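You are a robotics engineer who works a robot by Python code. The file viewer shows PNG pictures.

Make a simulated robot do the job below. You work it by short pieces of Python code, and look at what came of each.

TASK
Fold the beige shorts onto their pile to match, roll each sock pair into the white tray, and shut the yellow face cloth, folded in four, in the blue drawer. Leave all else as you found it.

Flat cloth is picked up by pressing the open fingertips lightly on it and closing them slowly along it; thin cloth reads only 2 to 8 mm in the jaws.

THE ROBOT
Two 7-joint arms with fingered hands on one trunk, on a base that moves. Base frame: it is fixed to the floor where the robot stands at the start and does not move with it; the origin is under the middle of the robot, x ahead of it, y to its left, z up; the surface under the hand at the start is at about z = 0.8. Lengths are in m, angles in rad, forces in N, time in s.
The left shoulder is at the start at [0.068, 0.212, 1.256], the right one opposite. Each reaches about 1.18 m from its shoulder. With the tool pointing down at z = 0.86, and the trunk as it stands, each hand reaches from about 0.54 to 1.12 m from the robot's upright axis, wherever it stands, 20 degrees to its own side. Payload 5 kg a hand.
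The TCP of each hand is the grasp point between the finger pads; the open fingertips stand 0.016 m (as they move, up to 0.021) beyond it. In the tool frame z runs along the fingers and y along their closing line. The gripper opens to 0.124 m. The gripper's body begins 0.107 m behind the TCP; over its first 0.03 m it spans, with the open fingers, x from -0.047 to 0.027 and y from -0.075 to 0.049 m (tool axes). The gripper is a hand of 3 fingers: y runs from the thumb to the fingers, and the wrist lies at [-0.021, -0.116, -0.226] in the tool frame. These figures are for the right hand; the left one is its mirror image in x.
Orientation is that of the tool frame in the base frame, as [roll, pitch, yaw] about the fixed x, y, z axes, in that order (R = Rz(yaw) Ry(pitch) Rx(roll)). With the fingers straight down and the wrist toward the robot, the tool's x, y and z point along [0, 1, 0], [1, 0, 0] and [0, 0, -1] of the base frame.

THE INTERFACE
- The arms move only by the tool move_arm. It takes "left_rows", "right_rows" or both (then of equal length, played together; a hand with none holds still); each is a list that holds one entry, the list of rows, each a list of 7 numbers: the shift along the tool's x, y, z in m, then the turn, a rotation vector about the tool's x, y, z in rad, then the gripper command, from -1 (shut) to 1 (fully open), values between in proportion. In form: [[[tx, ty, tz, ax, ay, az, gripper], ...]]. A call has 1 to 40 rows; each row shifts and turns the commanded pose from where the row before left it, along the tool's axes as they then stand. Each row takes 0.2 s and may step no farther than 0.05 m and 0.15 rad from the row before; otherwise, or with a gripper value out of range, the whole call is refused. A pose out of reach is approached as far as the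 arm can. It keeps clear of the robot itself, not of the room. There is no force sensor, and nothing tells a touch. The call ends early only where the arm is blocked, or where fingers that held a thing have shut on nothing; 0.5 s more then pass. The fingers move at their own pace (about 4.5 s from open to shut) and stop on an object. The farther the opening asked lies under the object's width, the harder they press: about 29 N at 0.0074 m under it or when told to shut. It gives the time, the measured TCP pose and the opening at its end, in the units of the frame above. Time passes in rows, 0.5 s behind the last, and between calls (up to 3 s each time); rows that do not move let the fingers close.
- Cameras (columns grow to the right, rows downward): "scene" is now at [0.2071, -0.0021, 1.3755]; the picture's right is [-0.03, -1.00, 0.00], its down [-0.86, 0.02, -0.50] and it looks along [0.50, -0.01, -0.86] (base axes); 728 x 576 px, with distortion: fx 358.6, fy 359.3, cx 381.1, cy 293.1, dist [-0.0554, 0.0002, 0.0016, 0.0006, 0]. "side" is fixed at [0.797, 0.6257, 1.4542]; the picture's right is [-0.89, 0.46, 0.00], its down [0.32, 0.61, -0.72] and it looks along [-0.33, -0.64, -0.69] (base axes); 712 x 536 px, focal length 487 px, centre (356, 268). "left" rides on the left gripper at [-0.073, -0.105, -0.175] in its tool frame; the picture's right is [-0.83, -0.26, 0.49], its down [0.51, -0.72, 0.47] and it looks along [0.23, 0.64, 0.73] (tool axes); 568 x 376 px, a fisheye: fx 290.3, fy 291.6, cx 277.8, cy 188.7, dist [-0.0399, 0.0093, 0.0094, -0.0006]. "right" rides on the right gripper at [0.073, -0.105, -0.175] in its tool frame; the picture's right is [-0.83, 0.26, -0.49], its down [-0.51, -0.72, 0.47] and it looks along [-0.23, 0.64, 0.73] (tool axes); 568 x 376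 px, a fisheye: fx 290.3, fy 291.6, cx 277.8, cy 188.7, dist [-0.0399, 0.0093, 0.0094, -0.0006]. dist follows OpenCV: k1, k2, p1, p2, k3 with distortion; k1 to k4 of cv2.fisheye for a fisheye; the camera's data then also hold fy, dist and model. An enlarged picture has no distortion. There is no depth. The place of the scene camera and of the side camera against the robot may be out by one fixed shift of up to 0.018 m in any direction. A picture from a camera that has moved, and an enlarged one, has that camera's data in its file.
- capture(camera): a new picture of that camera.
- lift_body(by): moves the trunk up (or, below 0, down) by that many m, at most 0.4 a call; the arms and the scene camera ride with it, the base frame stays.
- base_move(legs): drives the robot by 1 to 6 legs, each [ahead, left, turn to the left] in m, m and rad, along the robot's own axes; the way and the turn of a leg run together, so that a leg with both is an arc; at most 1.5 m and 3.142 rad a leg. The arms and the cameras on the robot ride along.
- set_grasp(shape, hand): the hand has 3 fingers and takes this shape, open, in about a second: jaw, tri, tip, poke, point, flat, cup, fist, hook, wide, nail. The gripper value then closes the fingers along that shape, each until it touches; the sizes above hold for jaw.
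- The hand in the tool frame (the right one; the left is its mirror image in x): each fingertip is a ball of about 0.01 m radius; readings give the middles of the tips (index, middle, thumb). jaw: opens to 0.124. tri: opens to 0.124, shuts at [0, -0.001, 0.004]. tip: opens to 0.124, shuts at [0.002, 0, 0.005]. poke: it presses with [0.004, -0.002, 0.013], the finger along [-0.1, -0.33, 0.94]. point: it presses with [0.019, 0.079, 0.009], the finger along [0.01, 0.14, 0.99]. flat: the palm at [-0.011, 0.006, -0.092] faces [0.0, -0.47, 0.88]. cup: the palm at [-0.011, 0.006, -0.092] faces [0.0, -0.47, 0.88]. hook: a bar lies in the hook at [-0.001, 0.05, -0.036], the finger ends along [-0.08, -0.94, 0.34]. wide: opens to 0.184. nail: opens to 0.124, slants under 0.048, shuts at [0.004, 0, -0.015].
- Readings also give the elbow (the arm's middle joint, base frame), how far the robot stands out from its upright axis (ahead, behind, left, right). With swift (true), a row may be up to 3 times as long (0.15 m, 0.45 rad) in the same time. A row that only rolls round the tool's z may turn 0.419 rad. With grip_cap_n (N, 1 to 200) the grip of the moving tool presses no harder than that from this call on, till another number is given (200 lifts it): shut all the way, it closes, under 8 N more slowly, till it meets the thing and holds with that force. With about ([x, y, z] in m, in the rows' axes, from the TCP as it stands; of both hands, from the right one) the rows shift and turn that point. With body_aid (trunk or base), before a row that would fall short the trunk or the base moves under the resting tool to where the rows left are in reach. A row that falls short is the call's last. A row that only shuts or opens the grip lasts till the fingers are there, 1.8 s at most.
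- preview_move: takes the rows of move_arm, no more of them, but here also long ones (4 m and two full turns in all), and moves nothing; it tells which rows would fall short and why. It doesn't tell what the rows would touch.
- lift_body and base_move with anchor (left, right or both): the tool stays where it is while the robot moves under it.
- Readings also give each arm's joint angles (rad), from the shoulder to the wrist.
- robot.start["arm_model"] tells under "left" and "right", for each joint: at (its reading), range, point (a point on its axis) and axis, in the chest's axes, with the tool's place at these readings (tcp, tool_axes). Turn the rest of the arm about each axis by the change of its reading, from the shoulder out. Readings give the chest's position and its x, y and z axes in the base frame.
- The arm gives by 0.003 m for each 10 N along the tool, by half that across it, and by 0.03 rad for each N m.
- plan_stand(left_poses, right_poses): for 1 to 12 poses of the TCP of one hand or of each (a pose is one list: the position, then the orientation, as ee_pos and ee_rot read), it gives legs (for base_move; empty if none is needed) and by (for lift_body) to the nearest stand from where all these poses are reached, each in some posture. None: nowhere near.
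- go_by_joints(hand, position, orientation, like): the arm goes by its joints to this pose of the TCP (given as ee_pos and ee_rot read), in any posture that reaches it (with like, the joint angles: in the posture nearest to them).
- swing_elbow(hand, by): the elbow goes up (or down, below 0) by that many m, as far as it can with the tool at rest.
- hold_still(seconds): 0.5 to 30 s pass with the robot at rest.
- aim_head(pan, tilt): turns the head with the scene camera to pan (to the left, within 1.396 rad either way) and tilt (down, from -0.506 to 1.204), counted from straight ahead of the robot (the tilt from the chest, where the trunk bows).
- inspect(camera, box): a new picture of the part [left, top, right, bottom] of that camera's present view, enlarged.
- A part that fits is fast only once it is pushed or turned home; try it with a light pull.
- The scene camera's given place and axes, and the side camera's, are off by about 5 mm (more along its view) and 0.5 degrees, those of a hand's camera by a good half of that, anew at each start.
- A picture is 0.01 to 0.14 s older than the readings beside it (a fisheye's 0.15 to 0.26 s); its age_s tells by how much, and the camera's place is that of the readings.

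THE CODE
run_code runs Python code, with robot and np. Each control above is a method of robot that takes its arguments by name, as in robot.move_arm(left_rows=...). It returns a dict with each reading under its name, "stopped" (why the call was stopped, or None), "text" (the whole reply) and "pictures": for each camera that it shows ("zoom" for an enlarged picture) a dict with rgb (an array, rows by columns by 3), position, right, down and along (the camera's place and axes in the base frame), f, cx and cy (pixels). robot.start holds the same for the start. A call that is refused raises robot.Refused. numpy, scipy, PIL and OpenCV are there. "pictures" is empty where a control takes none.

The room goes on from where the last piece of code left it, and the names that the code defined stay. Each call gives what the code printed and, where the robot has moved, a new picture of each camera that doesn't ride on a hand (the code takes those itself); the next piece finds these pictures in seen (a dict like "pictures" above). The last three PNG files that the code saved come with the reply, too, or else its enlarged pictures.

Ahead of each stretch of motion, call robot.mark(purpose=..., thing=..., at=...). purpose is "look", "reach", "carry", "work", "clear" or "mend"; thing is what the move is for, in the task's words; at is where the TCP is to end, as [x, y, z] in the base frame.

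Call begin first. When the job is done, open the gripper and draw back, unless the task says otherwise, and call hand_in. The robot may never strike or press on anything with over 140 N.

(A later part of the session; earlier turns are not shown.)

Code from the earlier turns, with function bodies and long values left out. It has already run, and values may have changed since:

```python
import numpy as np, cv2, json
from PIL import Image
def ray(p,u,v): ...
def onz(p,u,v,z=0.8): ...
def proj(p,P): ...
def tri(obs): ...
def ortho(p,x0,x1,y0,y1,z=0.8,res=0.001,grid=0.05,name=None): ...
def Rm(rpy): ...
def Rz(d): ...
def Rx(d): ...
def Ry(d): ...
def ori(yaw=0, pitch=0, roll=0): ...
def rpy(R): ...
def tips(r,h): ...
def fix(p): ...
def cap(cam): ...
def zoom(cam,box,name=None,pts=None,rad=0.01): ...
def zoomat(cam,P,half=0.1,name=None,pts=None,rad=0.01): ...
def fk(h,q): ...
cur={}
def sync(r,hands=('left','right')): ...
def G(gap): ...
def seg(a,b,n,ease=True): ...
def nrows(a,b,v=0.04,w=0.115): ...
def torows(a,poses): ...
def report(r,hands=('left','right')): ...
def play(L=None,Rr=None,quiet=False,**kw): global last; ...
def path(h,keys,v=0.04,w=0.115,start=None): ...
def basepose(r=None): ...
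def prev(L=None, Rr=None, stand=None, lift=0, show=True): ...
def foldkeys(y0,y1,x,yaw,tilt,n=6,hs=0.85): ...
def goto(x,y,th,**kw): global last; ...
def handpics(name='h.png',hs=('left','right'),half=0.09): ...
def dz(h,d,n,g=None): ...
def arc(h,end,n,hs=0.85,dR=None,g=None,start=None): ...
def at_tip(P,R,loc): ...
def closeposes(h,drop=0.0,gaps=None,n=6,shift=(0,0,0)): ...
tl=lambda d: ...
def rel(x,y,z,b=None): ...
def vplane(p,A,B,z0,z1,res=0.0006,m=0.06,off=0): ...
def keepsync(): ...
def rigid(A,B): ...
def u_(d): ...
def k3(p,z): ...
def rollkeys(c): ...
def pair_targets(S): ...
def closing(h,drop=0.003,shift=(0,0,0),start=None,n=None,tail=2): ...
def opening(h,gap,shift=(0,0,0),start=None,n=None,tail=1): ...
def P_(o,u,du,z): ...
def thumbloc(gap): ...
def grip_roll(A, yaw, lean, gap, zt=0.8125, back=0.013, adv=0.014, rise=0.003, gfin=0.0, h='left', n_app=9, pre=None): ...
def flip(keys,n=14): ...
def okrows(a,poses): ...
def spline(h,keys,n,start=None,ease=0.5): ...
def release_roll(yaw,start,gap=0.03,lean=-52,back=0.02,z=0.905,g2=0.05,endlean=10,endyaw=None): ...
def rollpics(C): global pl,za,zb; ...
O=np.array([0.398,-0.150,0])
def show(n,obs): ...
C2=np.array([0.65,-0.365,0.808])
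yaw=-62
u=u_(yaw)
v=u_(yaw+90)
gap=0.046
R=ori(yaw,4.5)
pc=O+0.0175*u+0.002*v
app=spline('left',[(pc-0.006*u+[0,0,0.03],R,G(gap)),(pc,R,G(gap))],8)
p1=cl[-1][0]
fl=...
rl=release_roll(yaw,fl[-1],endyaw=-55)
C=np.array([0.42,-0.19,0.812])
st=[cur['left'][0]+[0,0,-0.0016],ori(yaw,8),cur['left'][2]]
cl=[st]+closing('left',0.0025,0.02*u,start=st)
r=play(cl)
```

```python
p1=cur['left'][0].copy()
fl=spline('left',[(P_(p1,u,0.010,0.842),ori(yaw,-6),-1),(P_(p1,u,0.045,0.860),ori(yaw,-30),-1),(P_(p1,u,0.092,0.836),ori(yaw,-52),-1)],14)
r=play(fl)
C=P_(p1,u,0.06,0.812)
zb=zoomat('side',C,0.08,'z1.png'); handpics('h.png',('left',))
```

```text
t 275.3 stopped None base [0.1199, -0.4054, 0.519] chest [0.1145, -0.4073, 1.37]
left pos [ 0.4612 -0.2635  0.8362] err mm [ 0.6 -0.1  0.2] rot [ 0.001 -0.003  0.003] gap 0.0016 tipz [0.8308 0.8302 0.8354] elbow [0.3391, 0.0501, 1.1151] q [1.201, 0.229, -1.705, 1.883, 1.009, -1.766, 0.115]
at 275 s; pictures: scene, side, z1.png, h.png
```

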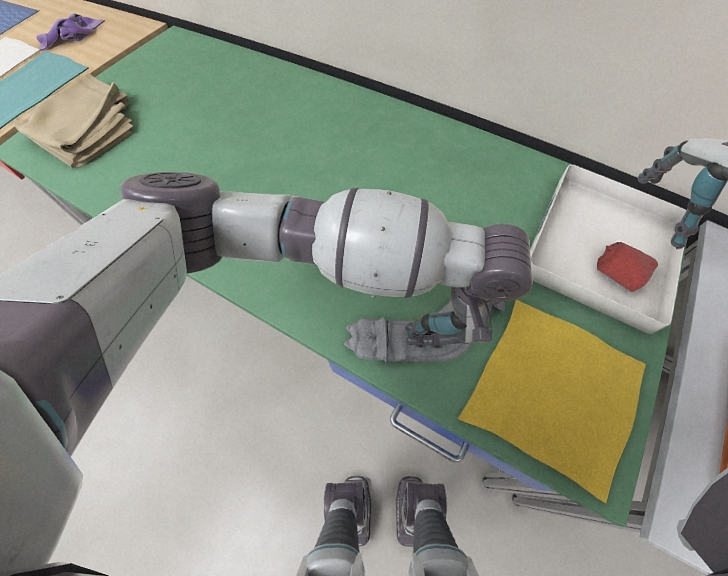

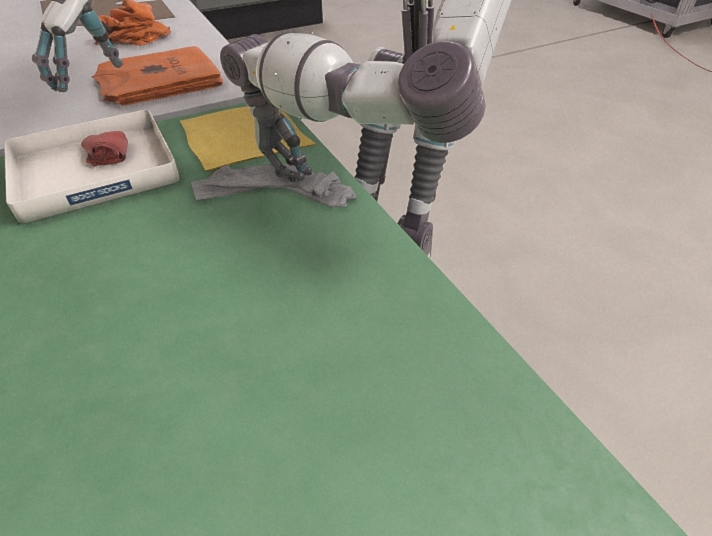

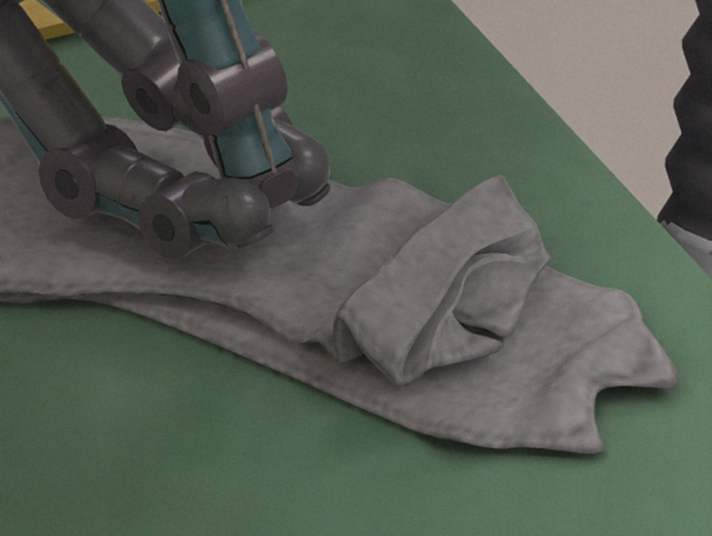

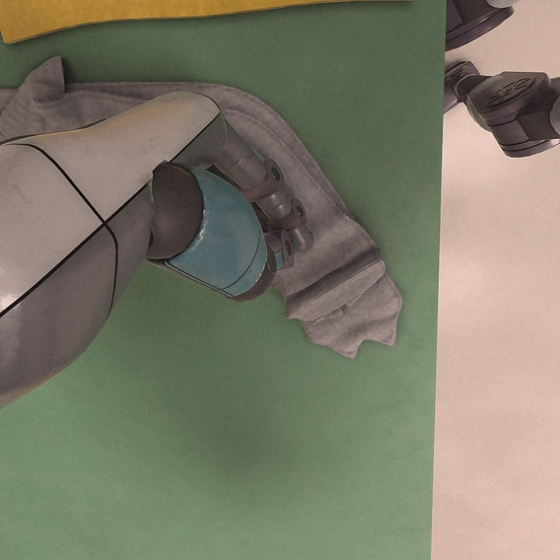

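```python
C=np.array([0.425,-0.205,0.812])
zb=zoomat('side',C,0.06,'z1.png'); za=zoomat('scene',C,0.08,'z2.png'); pl=zoomat('left',C,0.07,'z3.png')
```

```text
at 275 s; pictures: z1.png, z2.png, z3.png
```

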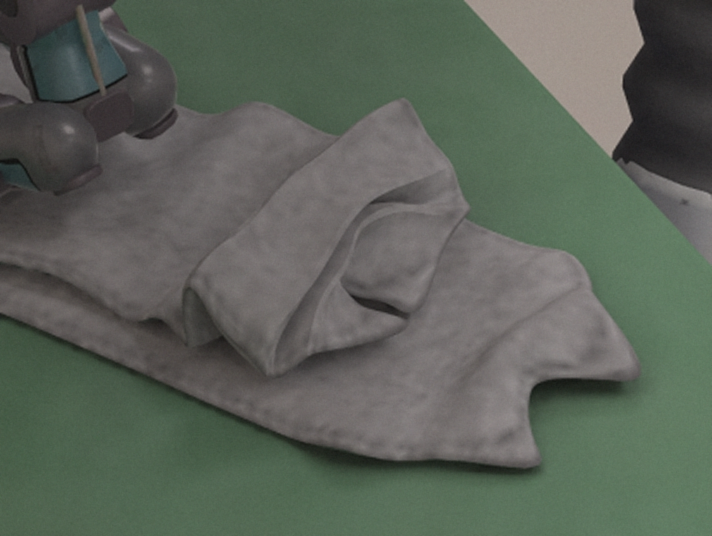

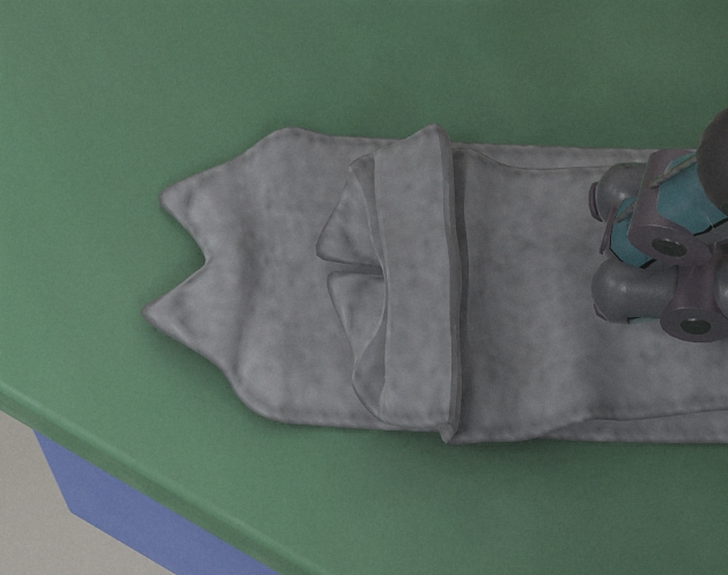

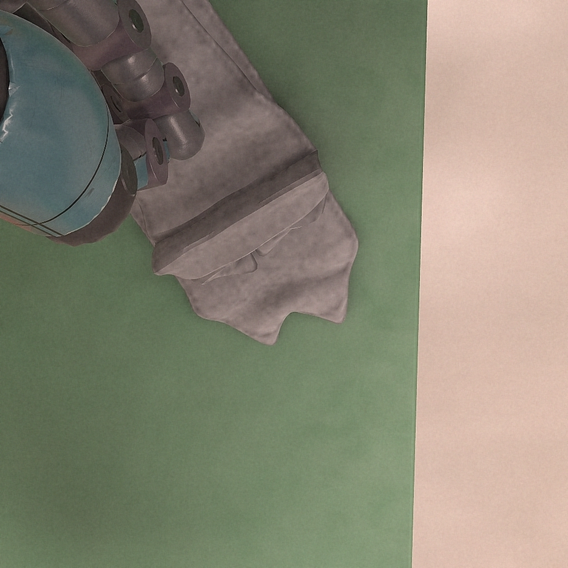

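```python
u=u_(-61.5); v=u_(28.5)
show('spike L',[(za,160,200),(zb,542,466),(pl,273,346)])
show('spike R',[(za,141,313),(zb,640,376),(pl,342,322)])
show('notch',[(za,207,262),(zb,532,385),(pl,292,313)])
show('ridge left corner',[(za,436,124),(zb,186,282),(pl,156,274)])
show('ridge right corner',[(za,447,425),(zb,405,99),(pl,322,170)])
show('up spike',[(za,316,256),(zb,410,322)])
show('back mid',[(za,386,280),(zb,345,228)])
show('sh L',[(za,285,128),(zb,400,460),(pl,200,318)])
show('sh R',[(za,262,418),(zb,575,255),(pl,357,240)])
```

```text
spike L [ 0.4174 -0.1362  0.8034] du -0.0029 dv 0.0236 [0.004  0.0026 0.0018]
spike R [ 0.3853 -0.1517  0.8057] du -0.0046 dv -0.012 [0.0037 0.002  0.0021]
notch [ 0.4078 -0.1589  0.8065] du 0.0125 dv 0.0044 [0.0033 0.0022 0.0015]
ridge left corner [ 0.4684 -0.1991  0.8278] du 0.0767 dv 0.0384 [0.003  0.0011 0.0025]
ridge right corner [ 0.3958 -0.2446  0.8253] du 0.0821 dv -0.0471 [0.0023 0.0016 0.0009]
up spike [ 0.4241 -0.1862  0.8103] du 0.0443 dv 0.0057 [0.0023 0.0023]
back mid [ 0.4261 -0.2097  0.8208] du 0.0659 dv -0.0037 [0.0005 0.0005]
sh L [ 0.4498 -0.1537  0.8048] du 0.028 dv 0.0438 [0.0085 0.0091 0.0009]
sh R [ 0.3774 -0.1972  0.8062] du 0.0317 dv -0.0406 [0.0023 0.0017 0.001 ]
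at 275 s; pictures: none, as the robot has not moved
```

```python
yaw=-61; u=u_(yaw); v=u_(yaw+90)
A=O+0.010*u+0.003*v
p0=cur['left'][0]
pre=[(P_(p0,u,-0.005,0.862),ori(yaw,-38),G(0.082)),(P_(p0,u,-0.055,0.885),ori(yaw,-5),G(0.082))]
app,cl=grip_roll(A,yaw,20,0.082,zt=0.8098,back=0.014,adv=0.074,rise=0.0,n_app=17,pre=pre)
print(len(app),len(cl)); prev(app+cl)
robot.mark(purpose='mend',thing='toes of the grey sock pair, which slipped out',at=[float(x) for x in app[-1][0]])
r=play(app)
print(tips(r,'left'), (tips(r,'left')-O)@u,(tips(r,'left')-O)@v)
C=np.array([0.42,-0.19,0.812])
zb=zoomat('side',C,0.07,'z1.png'); handpics('h.png',('left',))
```

```text
17 17
every row is in reach
t 279.1 stopped None base [0.1199, -0.4054, 0.519] chest [0.1147, -0.4072, 1.3697]
left pos [ 0.4204 -0.186   0.8345] err mm [0.7 1.  2.9] rot [0.003 0.002 0.001] gap 0.0836 tipz [0.8464 0.8468 0.8131] elbow [-0.004, 0.2132, 1.1489] q [0.864, 1.009, -1.415, 2.098, 1.677, -0.496, -1.005]
[[ 0.4367 -0.2338  0.8464]
 [ 0.4585 -0.2212  0.8468]
 [ 0.3971 -0.1439  0.8131]] [ 0.092   0.0916 -0.0058] [-0.0068  0.0184  0.0022]
at 279 s; pictures: scene, side, z1.png, h.png
```

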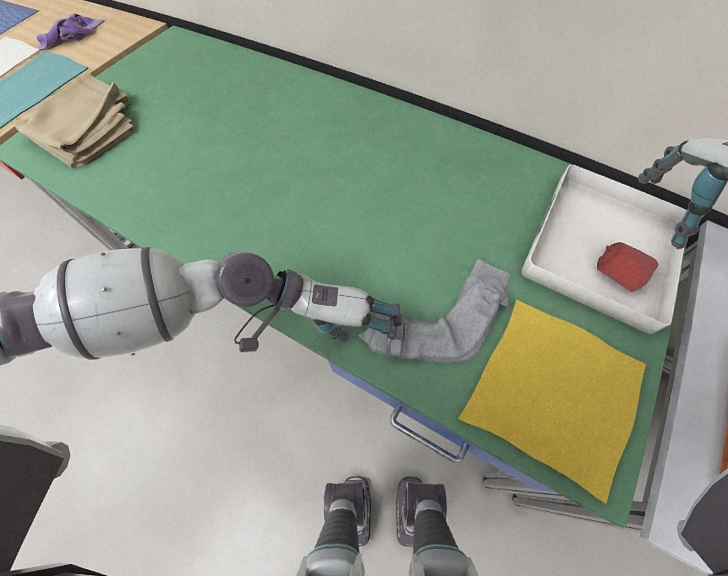

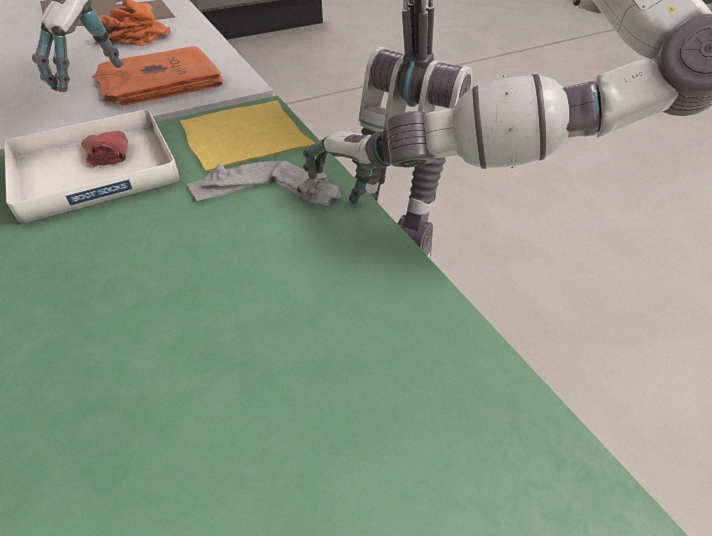

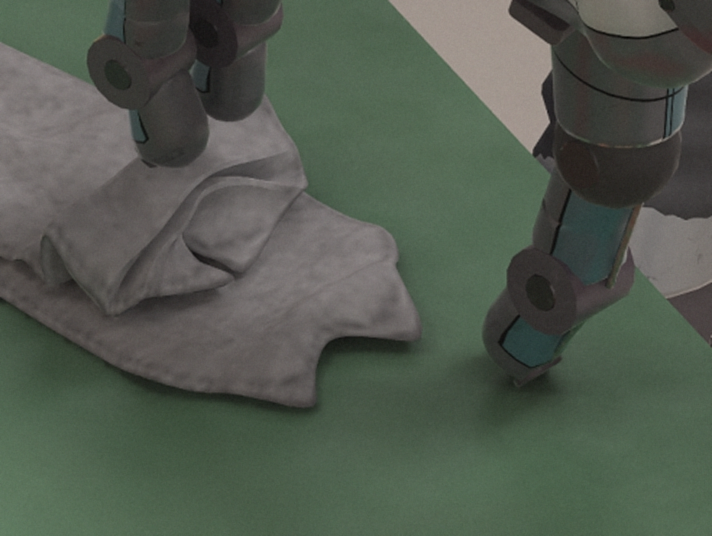

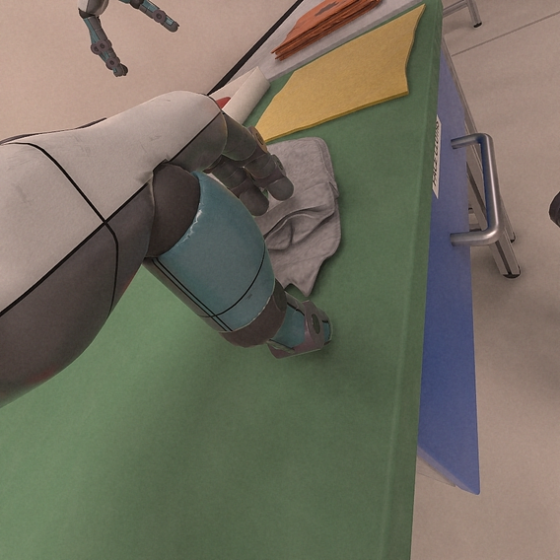

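```python
C=np.array([0.50,-0.30,0.81])
zb=zoomat('side',C,0.12,'z1.png'); za=zoomat('scene',C,0.17,'z2.png')
Image.fromarray(np.hstack([ortho(p,0.33,0.75,-0.45,-0.08,z=0.805,res=0.0007,grid=0.02) for p in (zoomat('scene',(0.54,-0.27,0.8),0.26),zoomat('side',(0.54,-0.27,0.8),0.17),cap('right'))])).save('o.png')
```

```text
at 279 s; pictures: z1.png, z2.png, o.png
```

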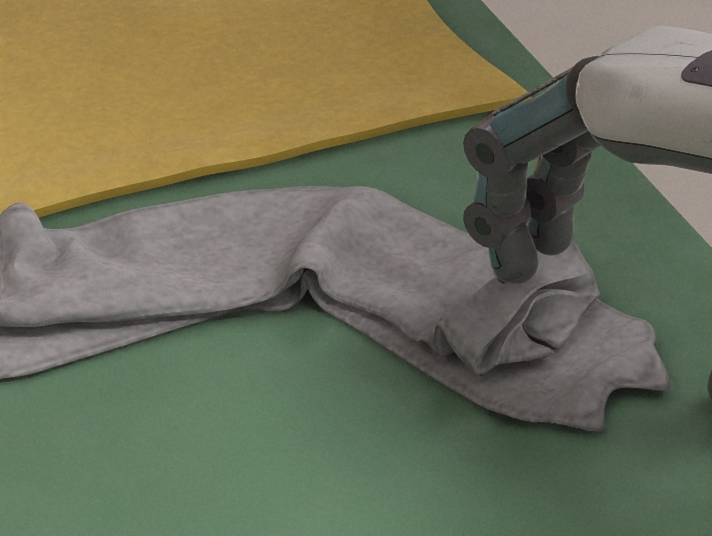

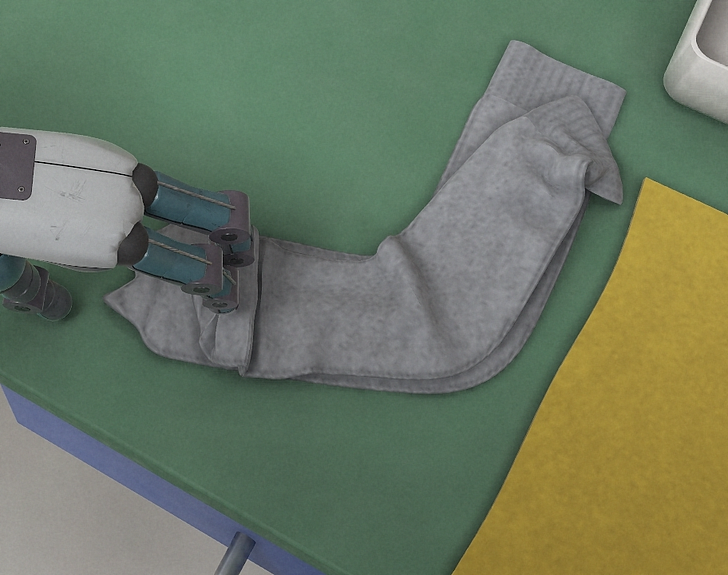

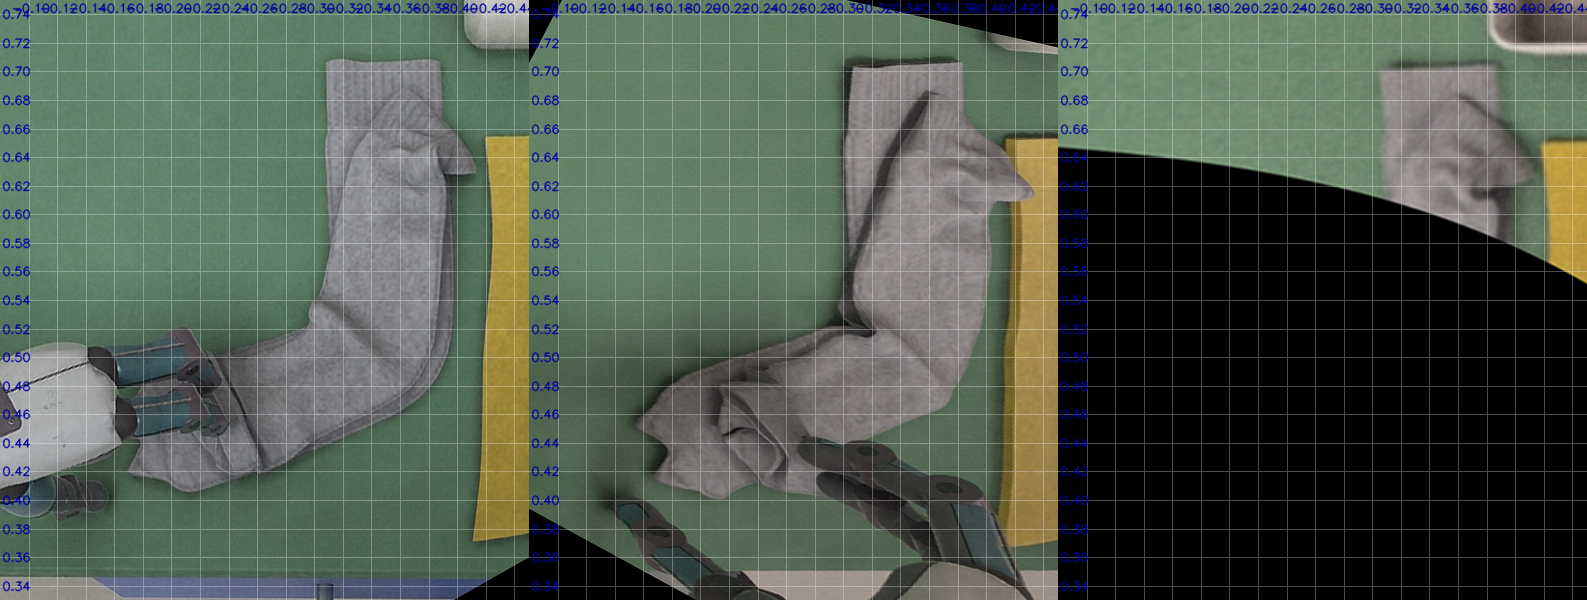

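```python
C=np.array([0.45,-0.22,0.812])
zb=zoomat('side',C,0.06,'z1.png'); za=zoomat('scene',C,0.08,'z2.png'); pl=zoomat('left',C,0.07,'z3.png')
```

```text
at 279 s; pictures: z1.png, z2.png, z3.png
```

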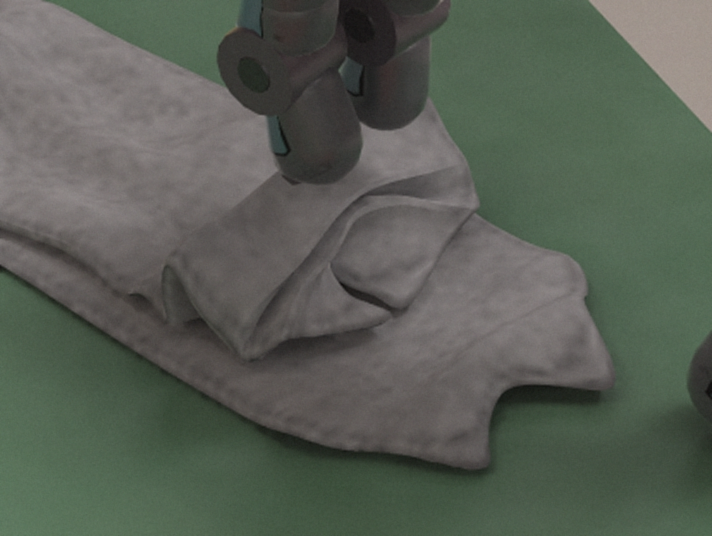

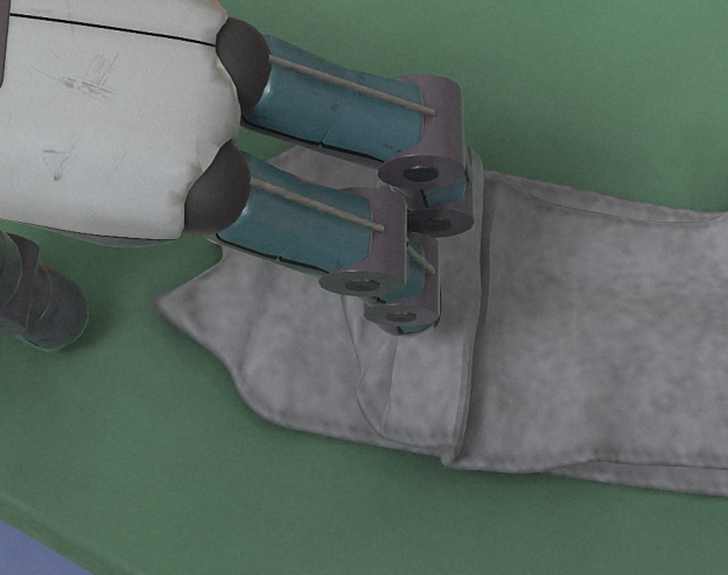

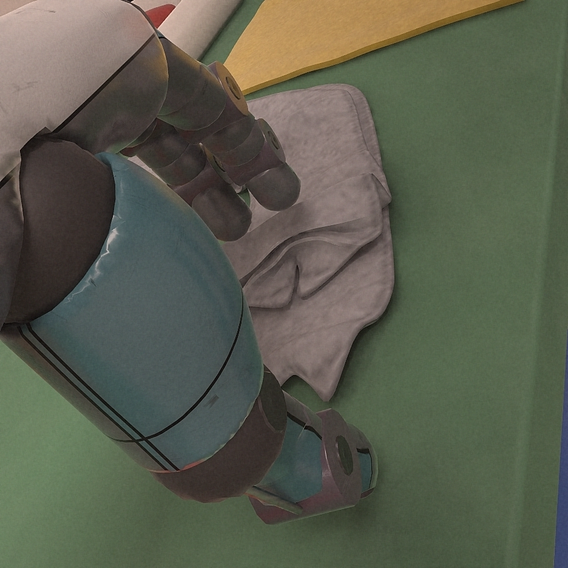

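```python
show('spike L',[(zb,489,467),(zb,489,467)]) if False else None
print('spikeL',onz(zb,489,467,0.8034))
show('spike R',[(za,155,302),(zb,613,388),(pl,328,401)])
show('notch',[(za,222,248),(zb,500,395),(pl,295,376)])
show('ridge left corner',[(za,470,148),(zb,165,266)])
show('ridge right corner',[(za,460,440),(zb,425,92),(pl,375,175)])
show('up spike',[(zb,393,316),(pl,290,305)])
show('sh R',[(za,258,415),(zb,580,262),(pl,385,312)])
```

```text
spikeL [ 0.45   -0.1546  0.8034]
spike R [ 0.4165 -0.1678  0.8032] du 0.0245 dv 0.0076 [0.0038 0.0023 0.0022]
notch [ 0.4386 -0.1772  0.8022] du 0.0434 dv 0.0223 [0.0051 0.0021 0.004 ]
ridge left corner [ 0.4946 -0.226   0.8259] du 0.1133 dv 0.0476 [0.0019 0.0019]
ridge right corner [ 0.4166 -0.263   0.8212] du 0.1078 dv -0.0385 [0.0055 0.004  0.0049]
up spike [ 0.447  -0.2075  0.8063] du 0.074 dv 0.015 [0.002 0.002]
sh R [ 0.4036 -0.2078  0.8036] du 0.0532 dv -0.0231 [0.0037 0.0042 0.0056]
at 279 s; pictures: none, as the robot has not moved
```

```python
yaw=-66; u=u_(yaw); v=u_(yaw+90)
A=np.array([0.4345,-0.180,0])
app,cl=grip_roll(A,yaw,20,0.082,zt=0.8116,back=0.014,adv=0.073,rise=-0.002,n_app=5)
app=spline('left',[((cur['left'][0]+app[-1][0])/2+[0,0,0.007],None,None),tuple(app[-1])],5)
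prev(app+cl)
r=play(app+cl)
print(tips(r,'left'))
C=np.array([0.455,-0.235,0.815])
zb=zoomat('side',C,0.07,'z1.png'); za=zoomat('scene',C,0.1,'z2.png'); handpics('h.png',('left',))
```

```text
every row is in reach
t 283.9 stopped None base [0.1199, -0.4054, 0.519] chest [0.114, -0.407, 1.3699]
left pos [ 0.4616 -0.2432  0.8209] err mm [0.8 0.8 2.8] rot [0.001 0.002 0.003] gap 0.0 tipz [0.8175 0.8186 0.8141] elbow [0.0631, 0.1911, 1.11] q [0.902, 0.841, -1.449, 2.018, 1.604, -0.548, -0.942]
[[ 0.4598 -0.2546  0.8175]
 [ 0.4801 -0.2438  0.8186]
 [ 0.4583 -0.2341  0.8141]]
at 284 s; pictures: scene, side, z1.png, z2.png, h.png
```

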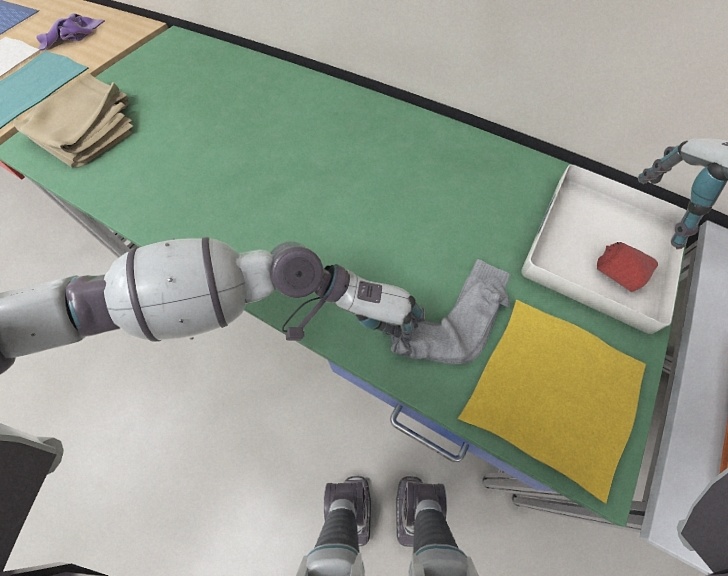

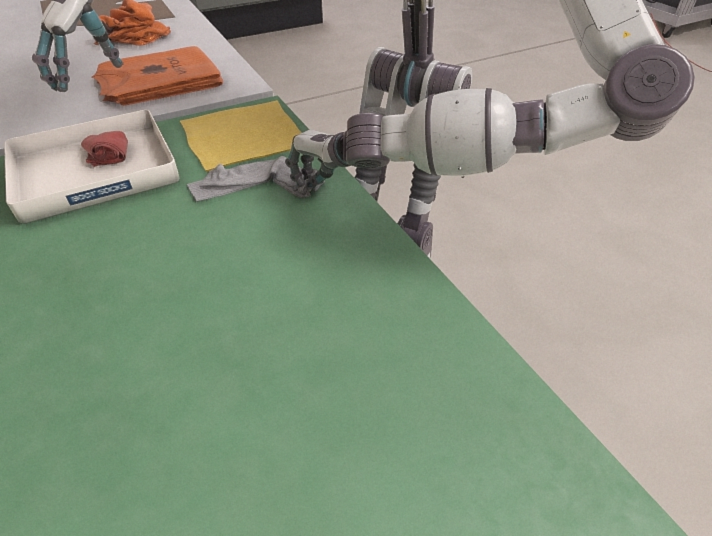

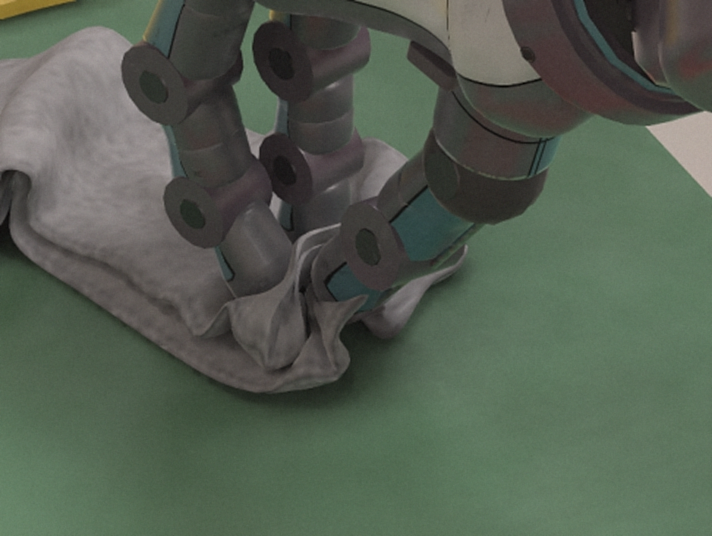

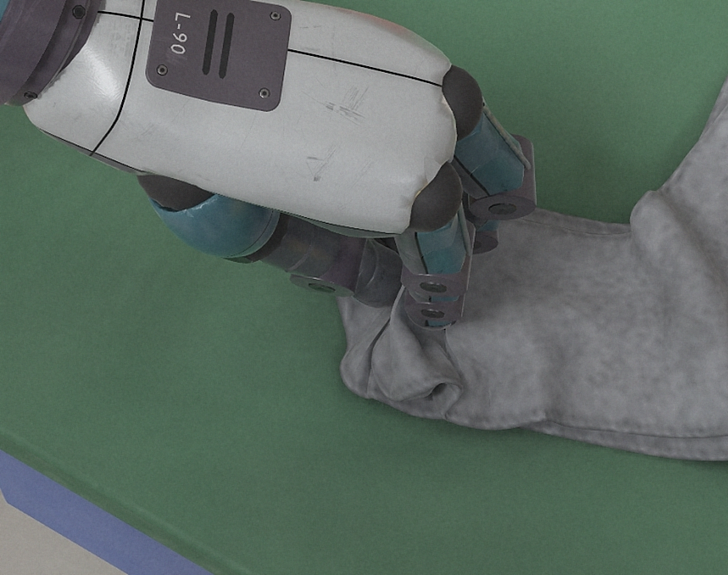

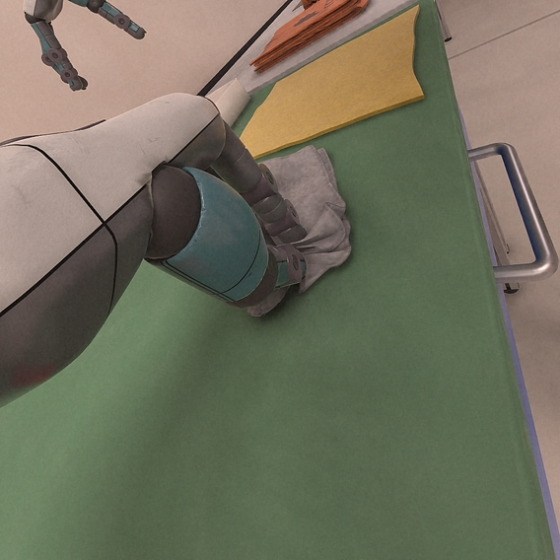

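```python
robot.mark(purpose='work',thing='roll the grey sock pair',at=[0.44,-0.225,0.845])
p1=cur['left'][0].copy()
L=spline('left',[(p1+[-0.004,0.003,0.012],ori(-65,16),-1),(np.array([0.440,-0.226,0.843]),ori(-60,5),-1)],7)
r=play(L)
C=np.array([0.455,-0.245,0.82])
zb=zoomat('side',C,0.09,'z1.png'); za=zoomat('scene',C,0.14,'z2.png'); handpics('h.png',('left',))
```

```text
t 286.1 stopped None base [0.1199, -0.4054, 0.519] chest [0.1141, -0.4072, 1.3703]
left pos [ 0.4413 -0.2257  0.8427] err mm [ 1.3  0.3 -0.3] rot [-0.001 -0.003  0.005] gap 0.0 tipz [0.8374 0.8395 0.8384] elbow [0.0739, 0.2019, 1.1322] q [0.977, 0.855, -1.478, 2.176, 1.093, -0.744, -0.328]
at 286 s; pictures: scene, side, z1.png, z2.png, h.png
```

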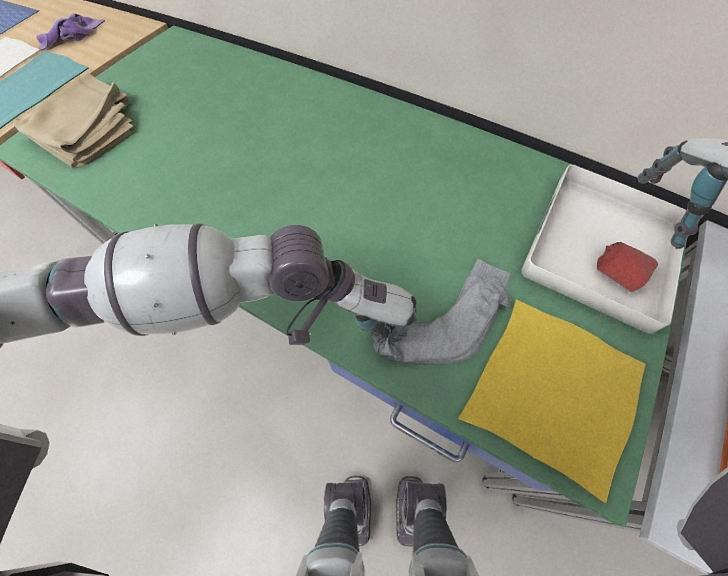

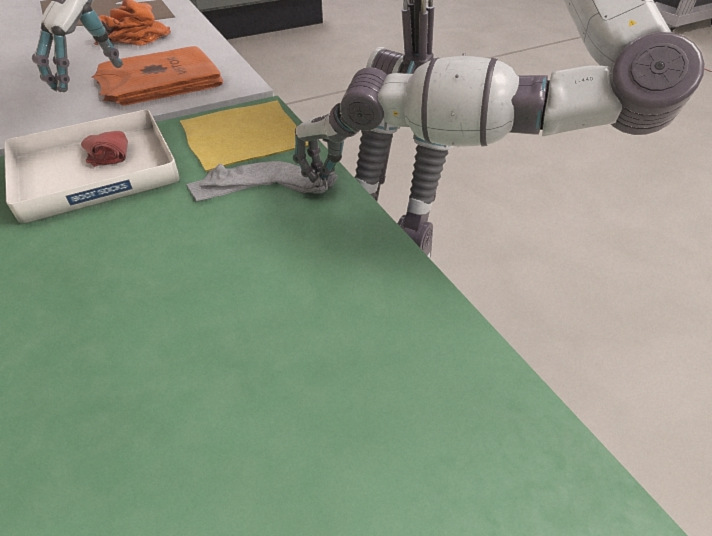

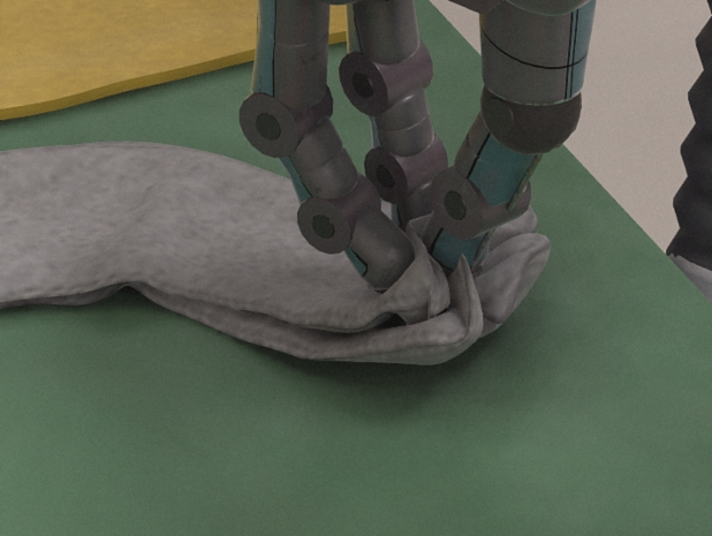

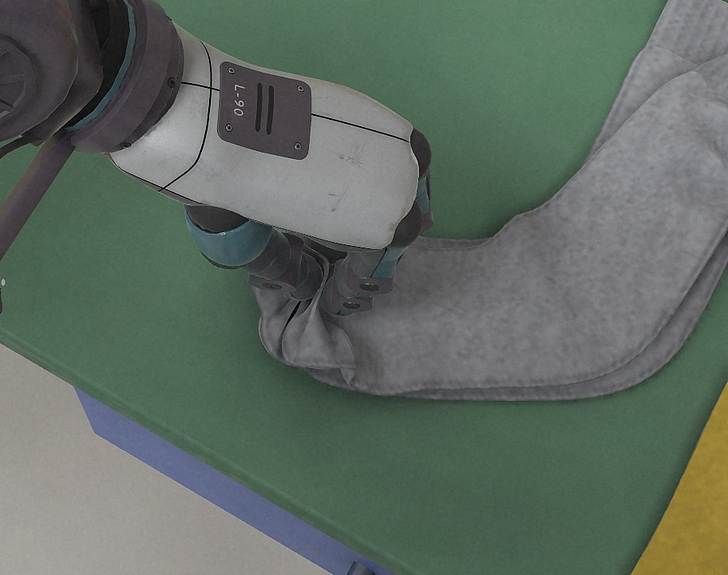

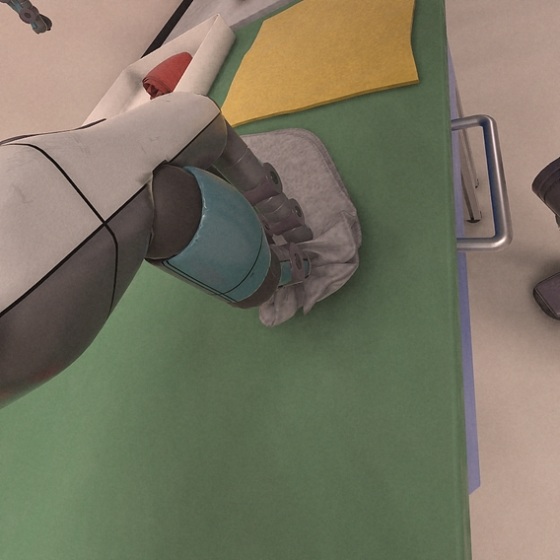

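```python
yaw=-58; u=u_(yaw); v=u_(yaw+90)
p1=cur['left'][0].copy()
fl=spline('left',[(P_(p1,u,0.014,0.855),ori(-60,-12),-1),(P_(p1,u,0.042,0.857),ori(yaw,-33),-1),(P_(p1,u,0.074,0.836),ori(yaw,-52),-1)],12)
prev(fl)
r=play(fl)
C=P_(p1,u,0.05,0.815)
zb=zoomat('side',C,0.08,'z1.png'); za=zoomat('scene',C,0.12,'z2.png'); handpics('h.png',('left',))
```

```text
every row is in reach
t 289.0 stopped None base [0.1199, -0.4054, 0.519] chest [0.1141, -0.4077, 1.3704]
left pos [ 0.4797 -0.2888  0.8358] err mm [ 0.5 -0.  -0.2] rot [-0.001  0.001  0.002] gap 0.0 tipz [0.8266 0.8318 0.8429] elbow [0.3568, 0.0262, 1.1159] q [1.204, 0.168, -1.696, 1.806, 1.042, -1.759, 0.168]
at 289 s; pictures: scene, side, z1.png, z2.png, h.png
```

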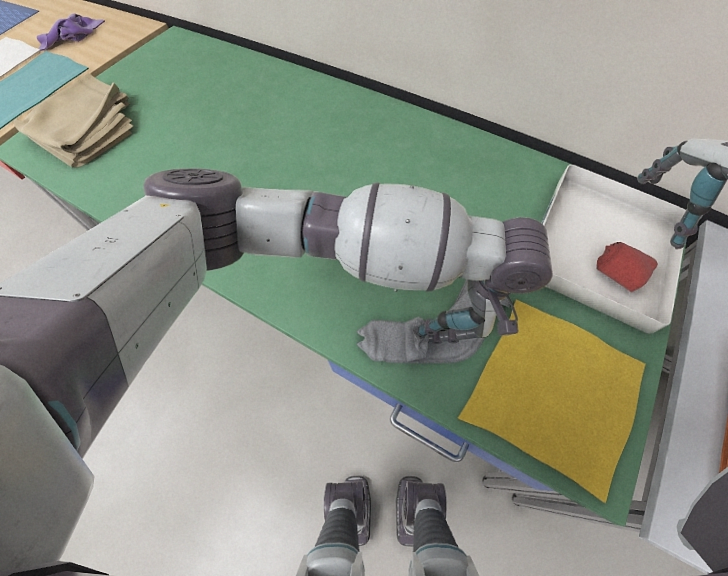

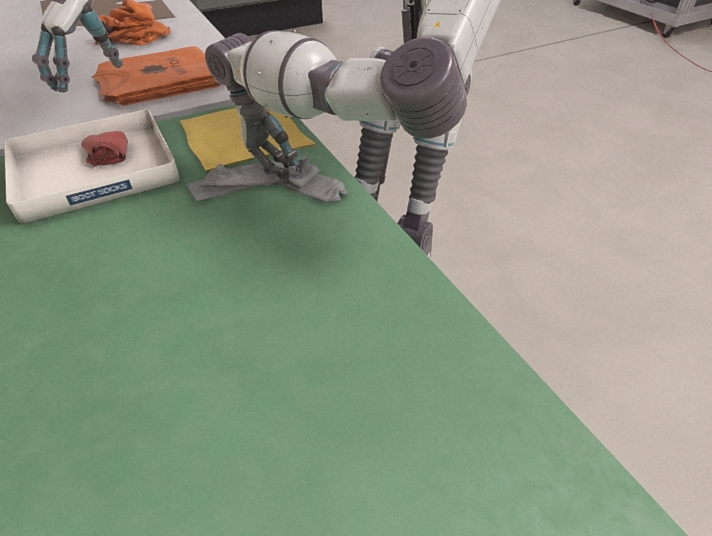

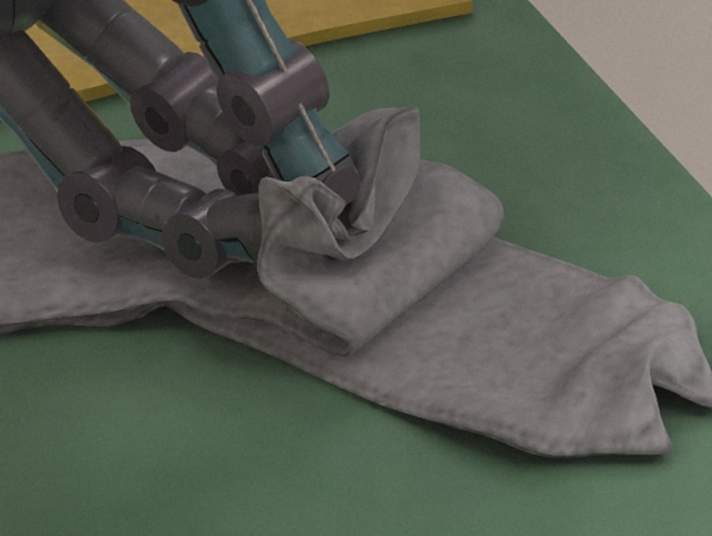

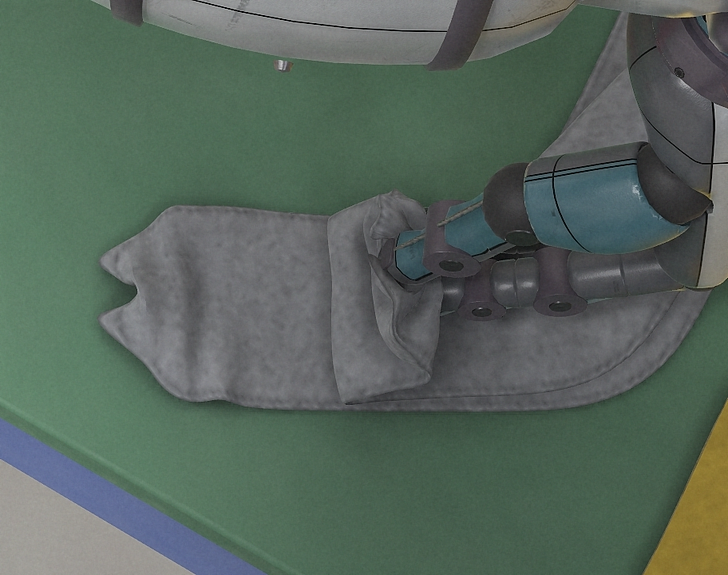

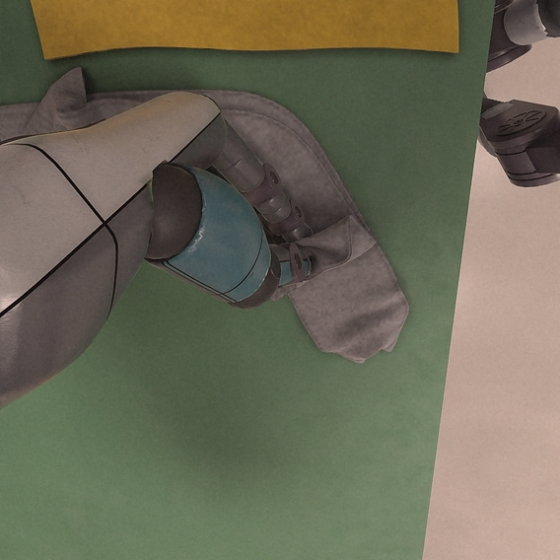

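```python
C=np.array([0.445,-0.23,0.812])
zb=zoomat('side',C,0.075,'z1.png'); za=zoomat('scene',C,0.10,'z2.png'); pl=zoomat('left',C,0.09,'z3.png')
```

```text
at 289 s; pictures: z1.png, z2.png, z3.png
```

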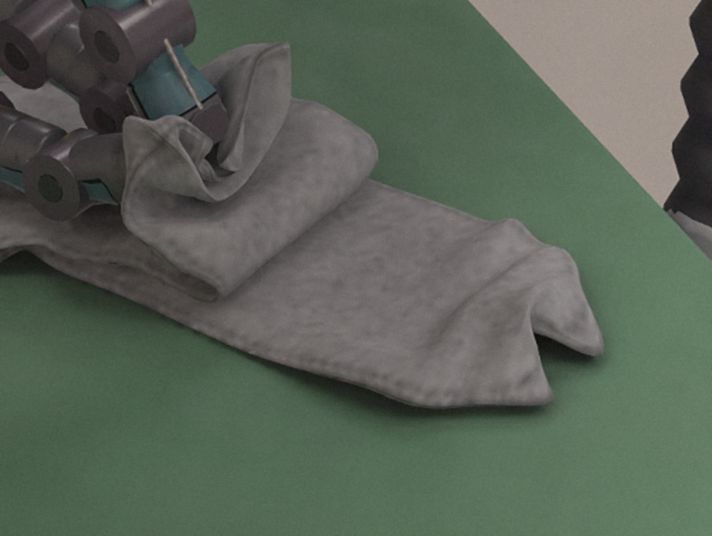

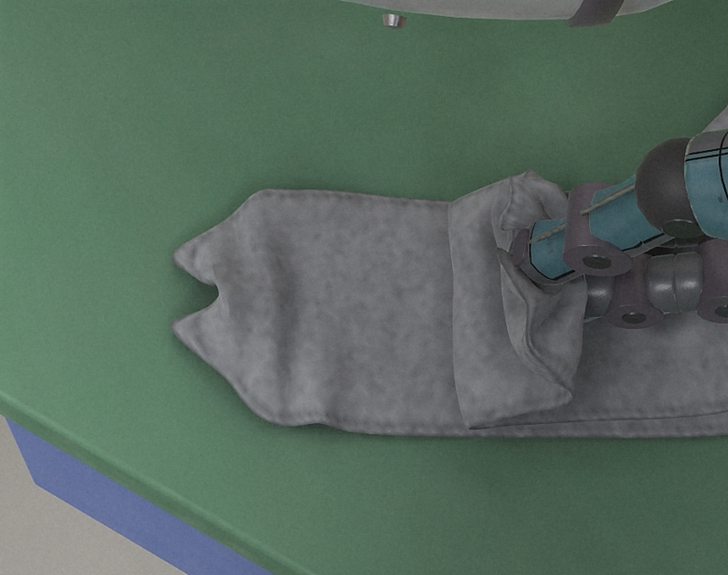

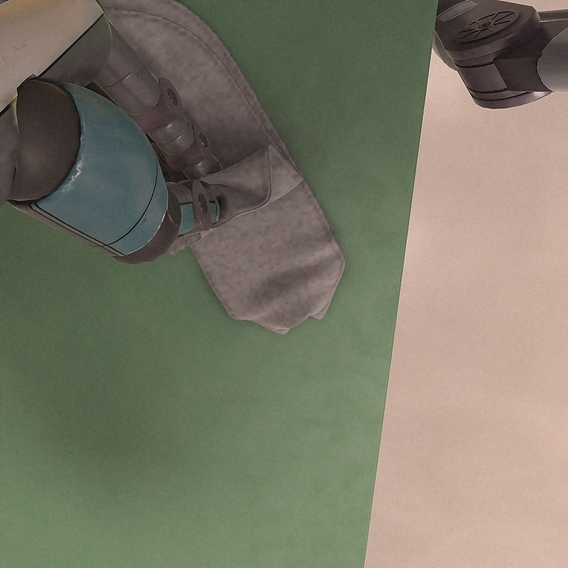

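```python
u=u_(-61.5); v=u_(28.5)
show('spike L',[(za,173,257),(zb,552,403),(pl,284,334)])
show('spike R',[(za,172,327),(zb,602,353),(pl,322,320)])
show('notch',[(za,219,294),(zb,533,310)])
show('sh L',[(za,262,190),(zb,420,406),(pl,234,319)])
show('sh R',[(za,270,420),(zb,565,250),(pl,345,265)])
show('fold L',[(za,449,204),(zb,216,300),(pl,176,253)])
show('fold R',[(za,468,427),(zb,376,160),(pl,303,181)])
show('wad R',[(za,572,400),(zb,289,43),(pl,269,146)])
print((cur['left'][0]-O)@u,(cur['left'][0]-O)@v)
```

```text
spike L [ 0.4208 -0.1621  0.8047] du 0.0216 dv 0.0143 [0.0035 0.0024 0.0016]
spike R [ 0.398  -0.176   0.8052] du 0.0228 dv -0.0124 [0.0038 0.002  0.0027]
notch [ 0.4146 -0.1864  0.8169] du 0.0399 dv -0.0028 [0.0024 0.0024]
sh L [ 0.4553 -0.1758  0.8075] du 0.05 dv 0.038 [0.0061 0.0042 0.0024]
sh R [ 0.3866 -0.2219  0.8076] du 0.0578 dv -0.0443 [0.0032 0.0021 0.0018]
fold L [ 0.4869 -0.2353  0.8153] du 0.1174 dv 0.0374 [0.0049 0.0029 0.0045]
fold R [ 0.4165 -0.2815  0.8124] du 0.1244 dv -0.0465 [0.0031 0.0018 0.0024]
wad R [ 0.434  -0.3102  0.8377] du 0.158 dv -0.0448 [0.0023 0.0051 0.0032]
0.16069274357643107 0.005163844877651622
at 289 s; pictures: none, as the robot has not moved
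```

```python
yaw=-58; u=u_(yaw)
p1=cur['left'][0].copy()
b=spline('left',[(P_(p1,u,-0.026,0.8345),ori(yaw,-52),-1)],4)
rl=release_roll(yaw,b[-1],back=0.07,z=0.90,g2=0.04,endlean=18,endyaw=-61)
prev(b+rl)
robot.mark(purpose='mend',thing='toe of the lower grey sock, which dropped out',at=[0.42,-0.195,0.83])
r=play(b+rl)
C=np.array([0.445,-0.23,0.812])
zb=zoomat('side',C,0.075,'z1.png'); za=zoomat('scene',C,0.10,'z2.png'); pl=zoomat('left',C,0.09,'z3.png')
```

```text
every row is in reach
t 293.9 stopped None base [0.1199, -0.4054, 0.519] chest [0.1149, -0.4069, 1.3695]
left pos [ 0.4292 -0.2071  0.8997] err mm [ 0.9  0.2 -0.3] rot [-0.004 -0.004 -0.003] gap 0.0384 tipz [0.9045 0.9044 0.8865] elbow [0.0111, 0.221, 1.162] q [0.935, 1.005, -1.384, 2.222, 1.491, -0.569, -0.709]
at 294 s; pictures: scene, side, z1.png, z2.png, z3.png
```

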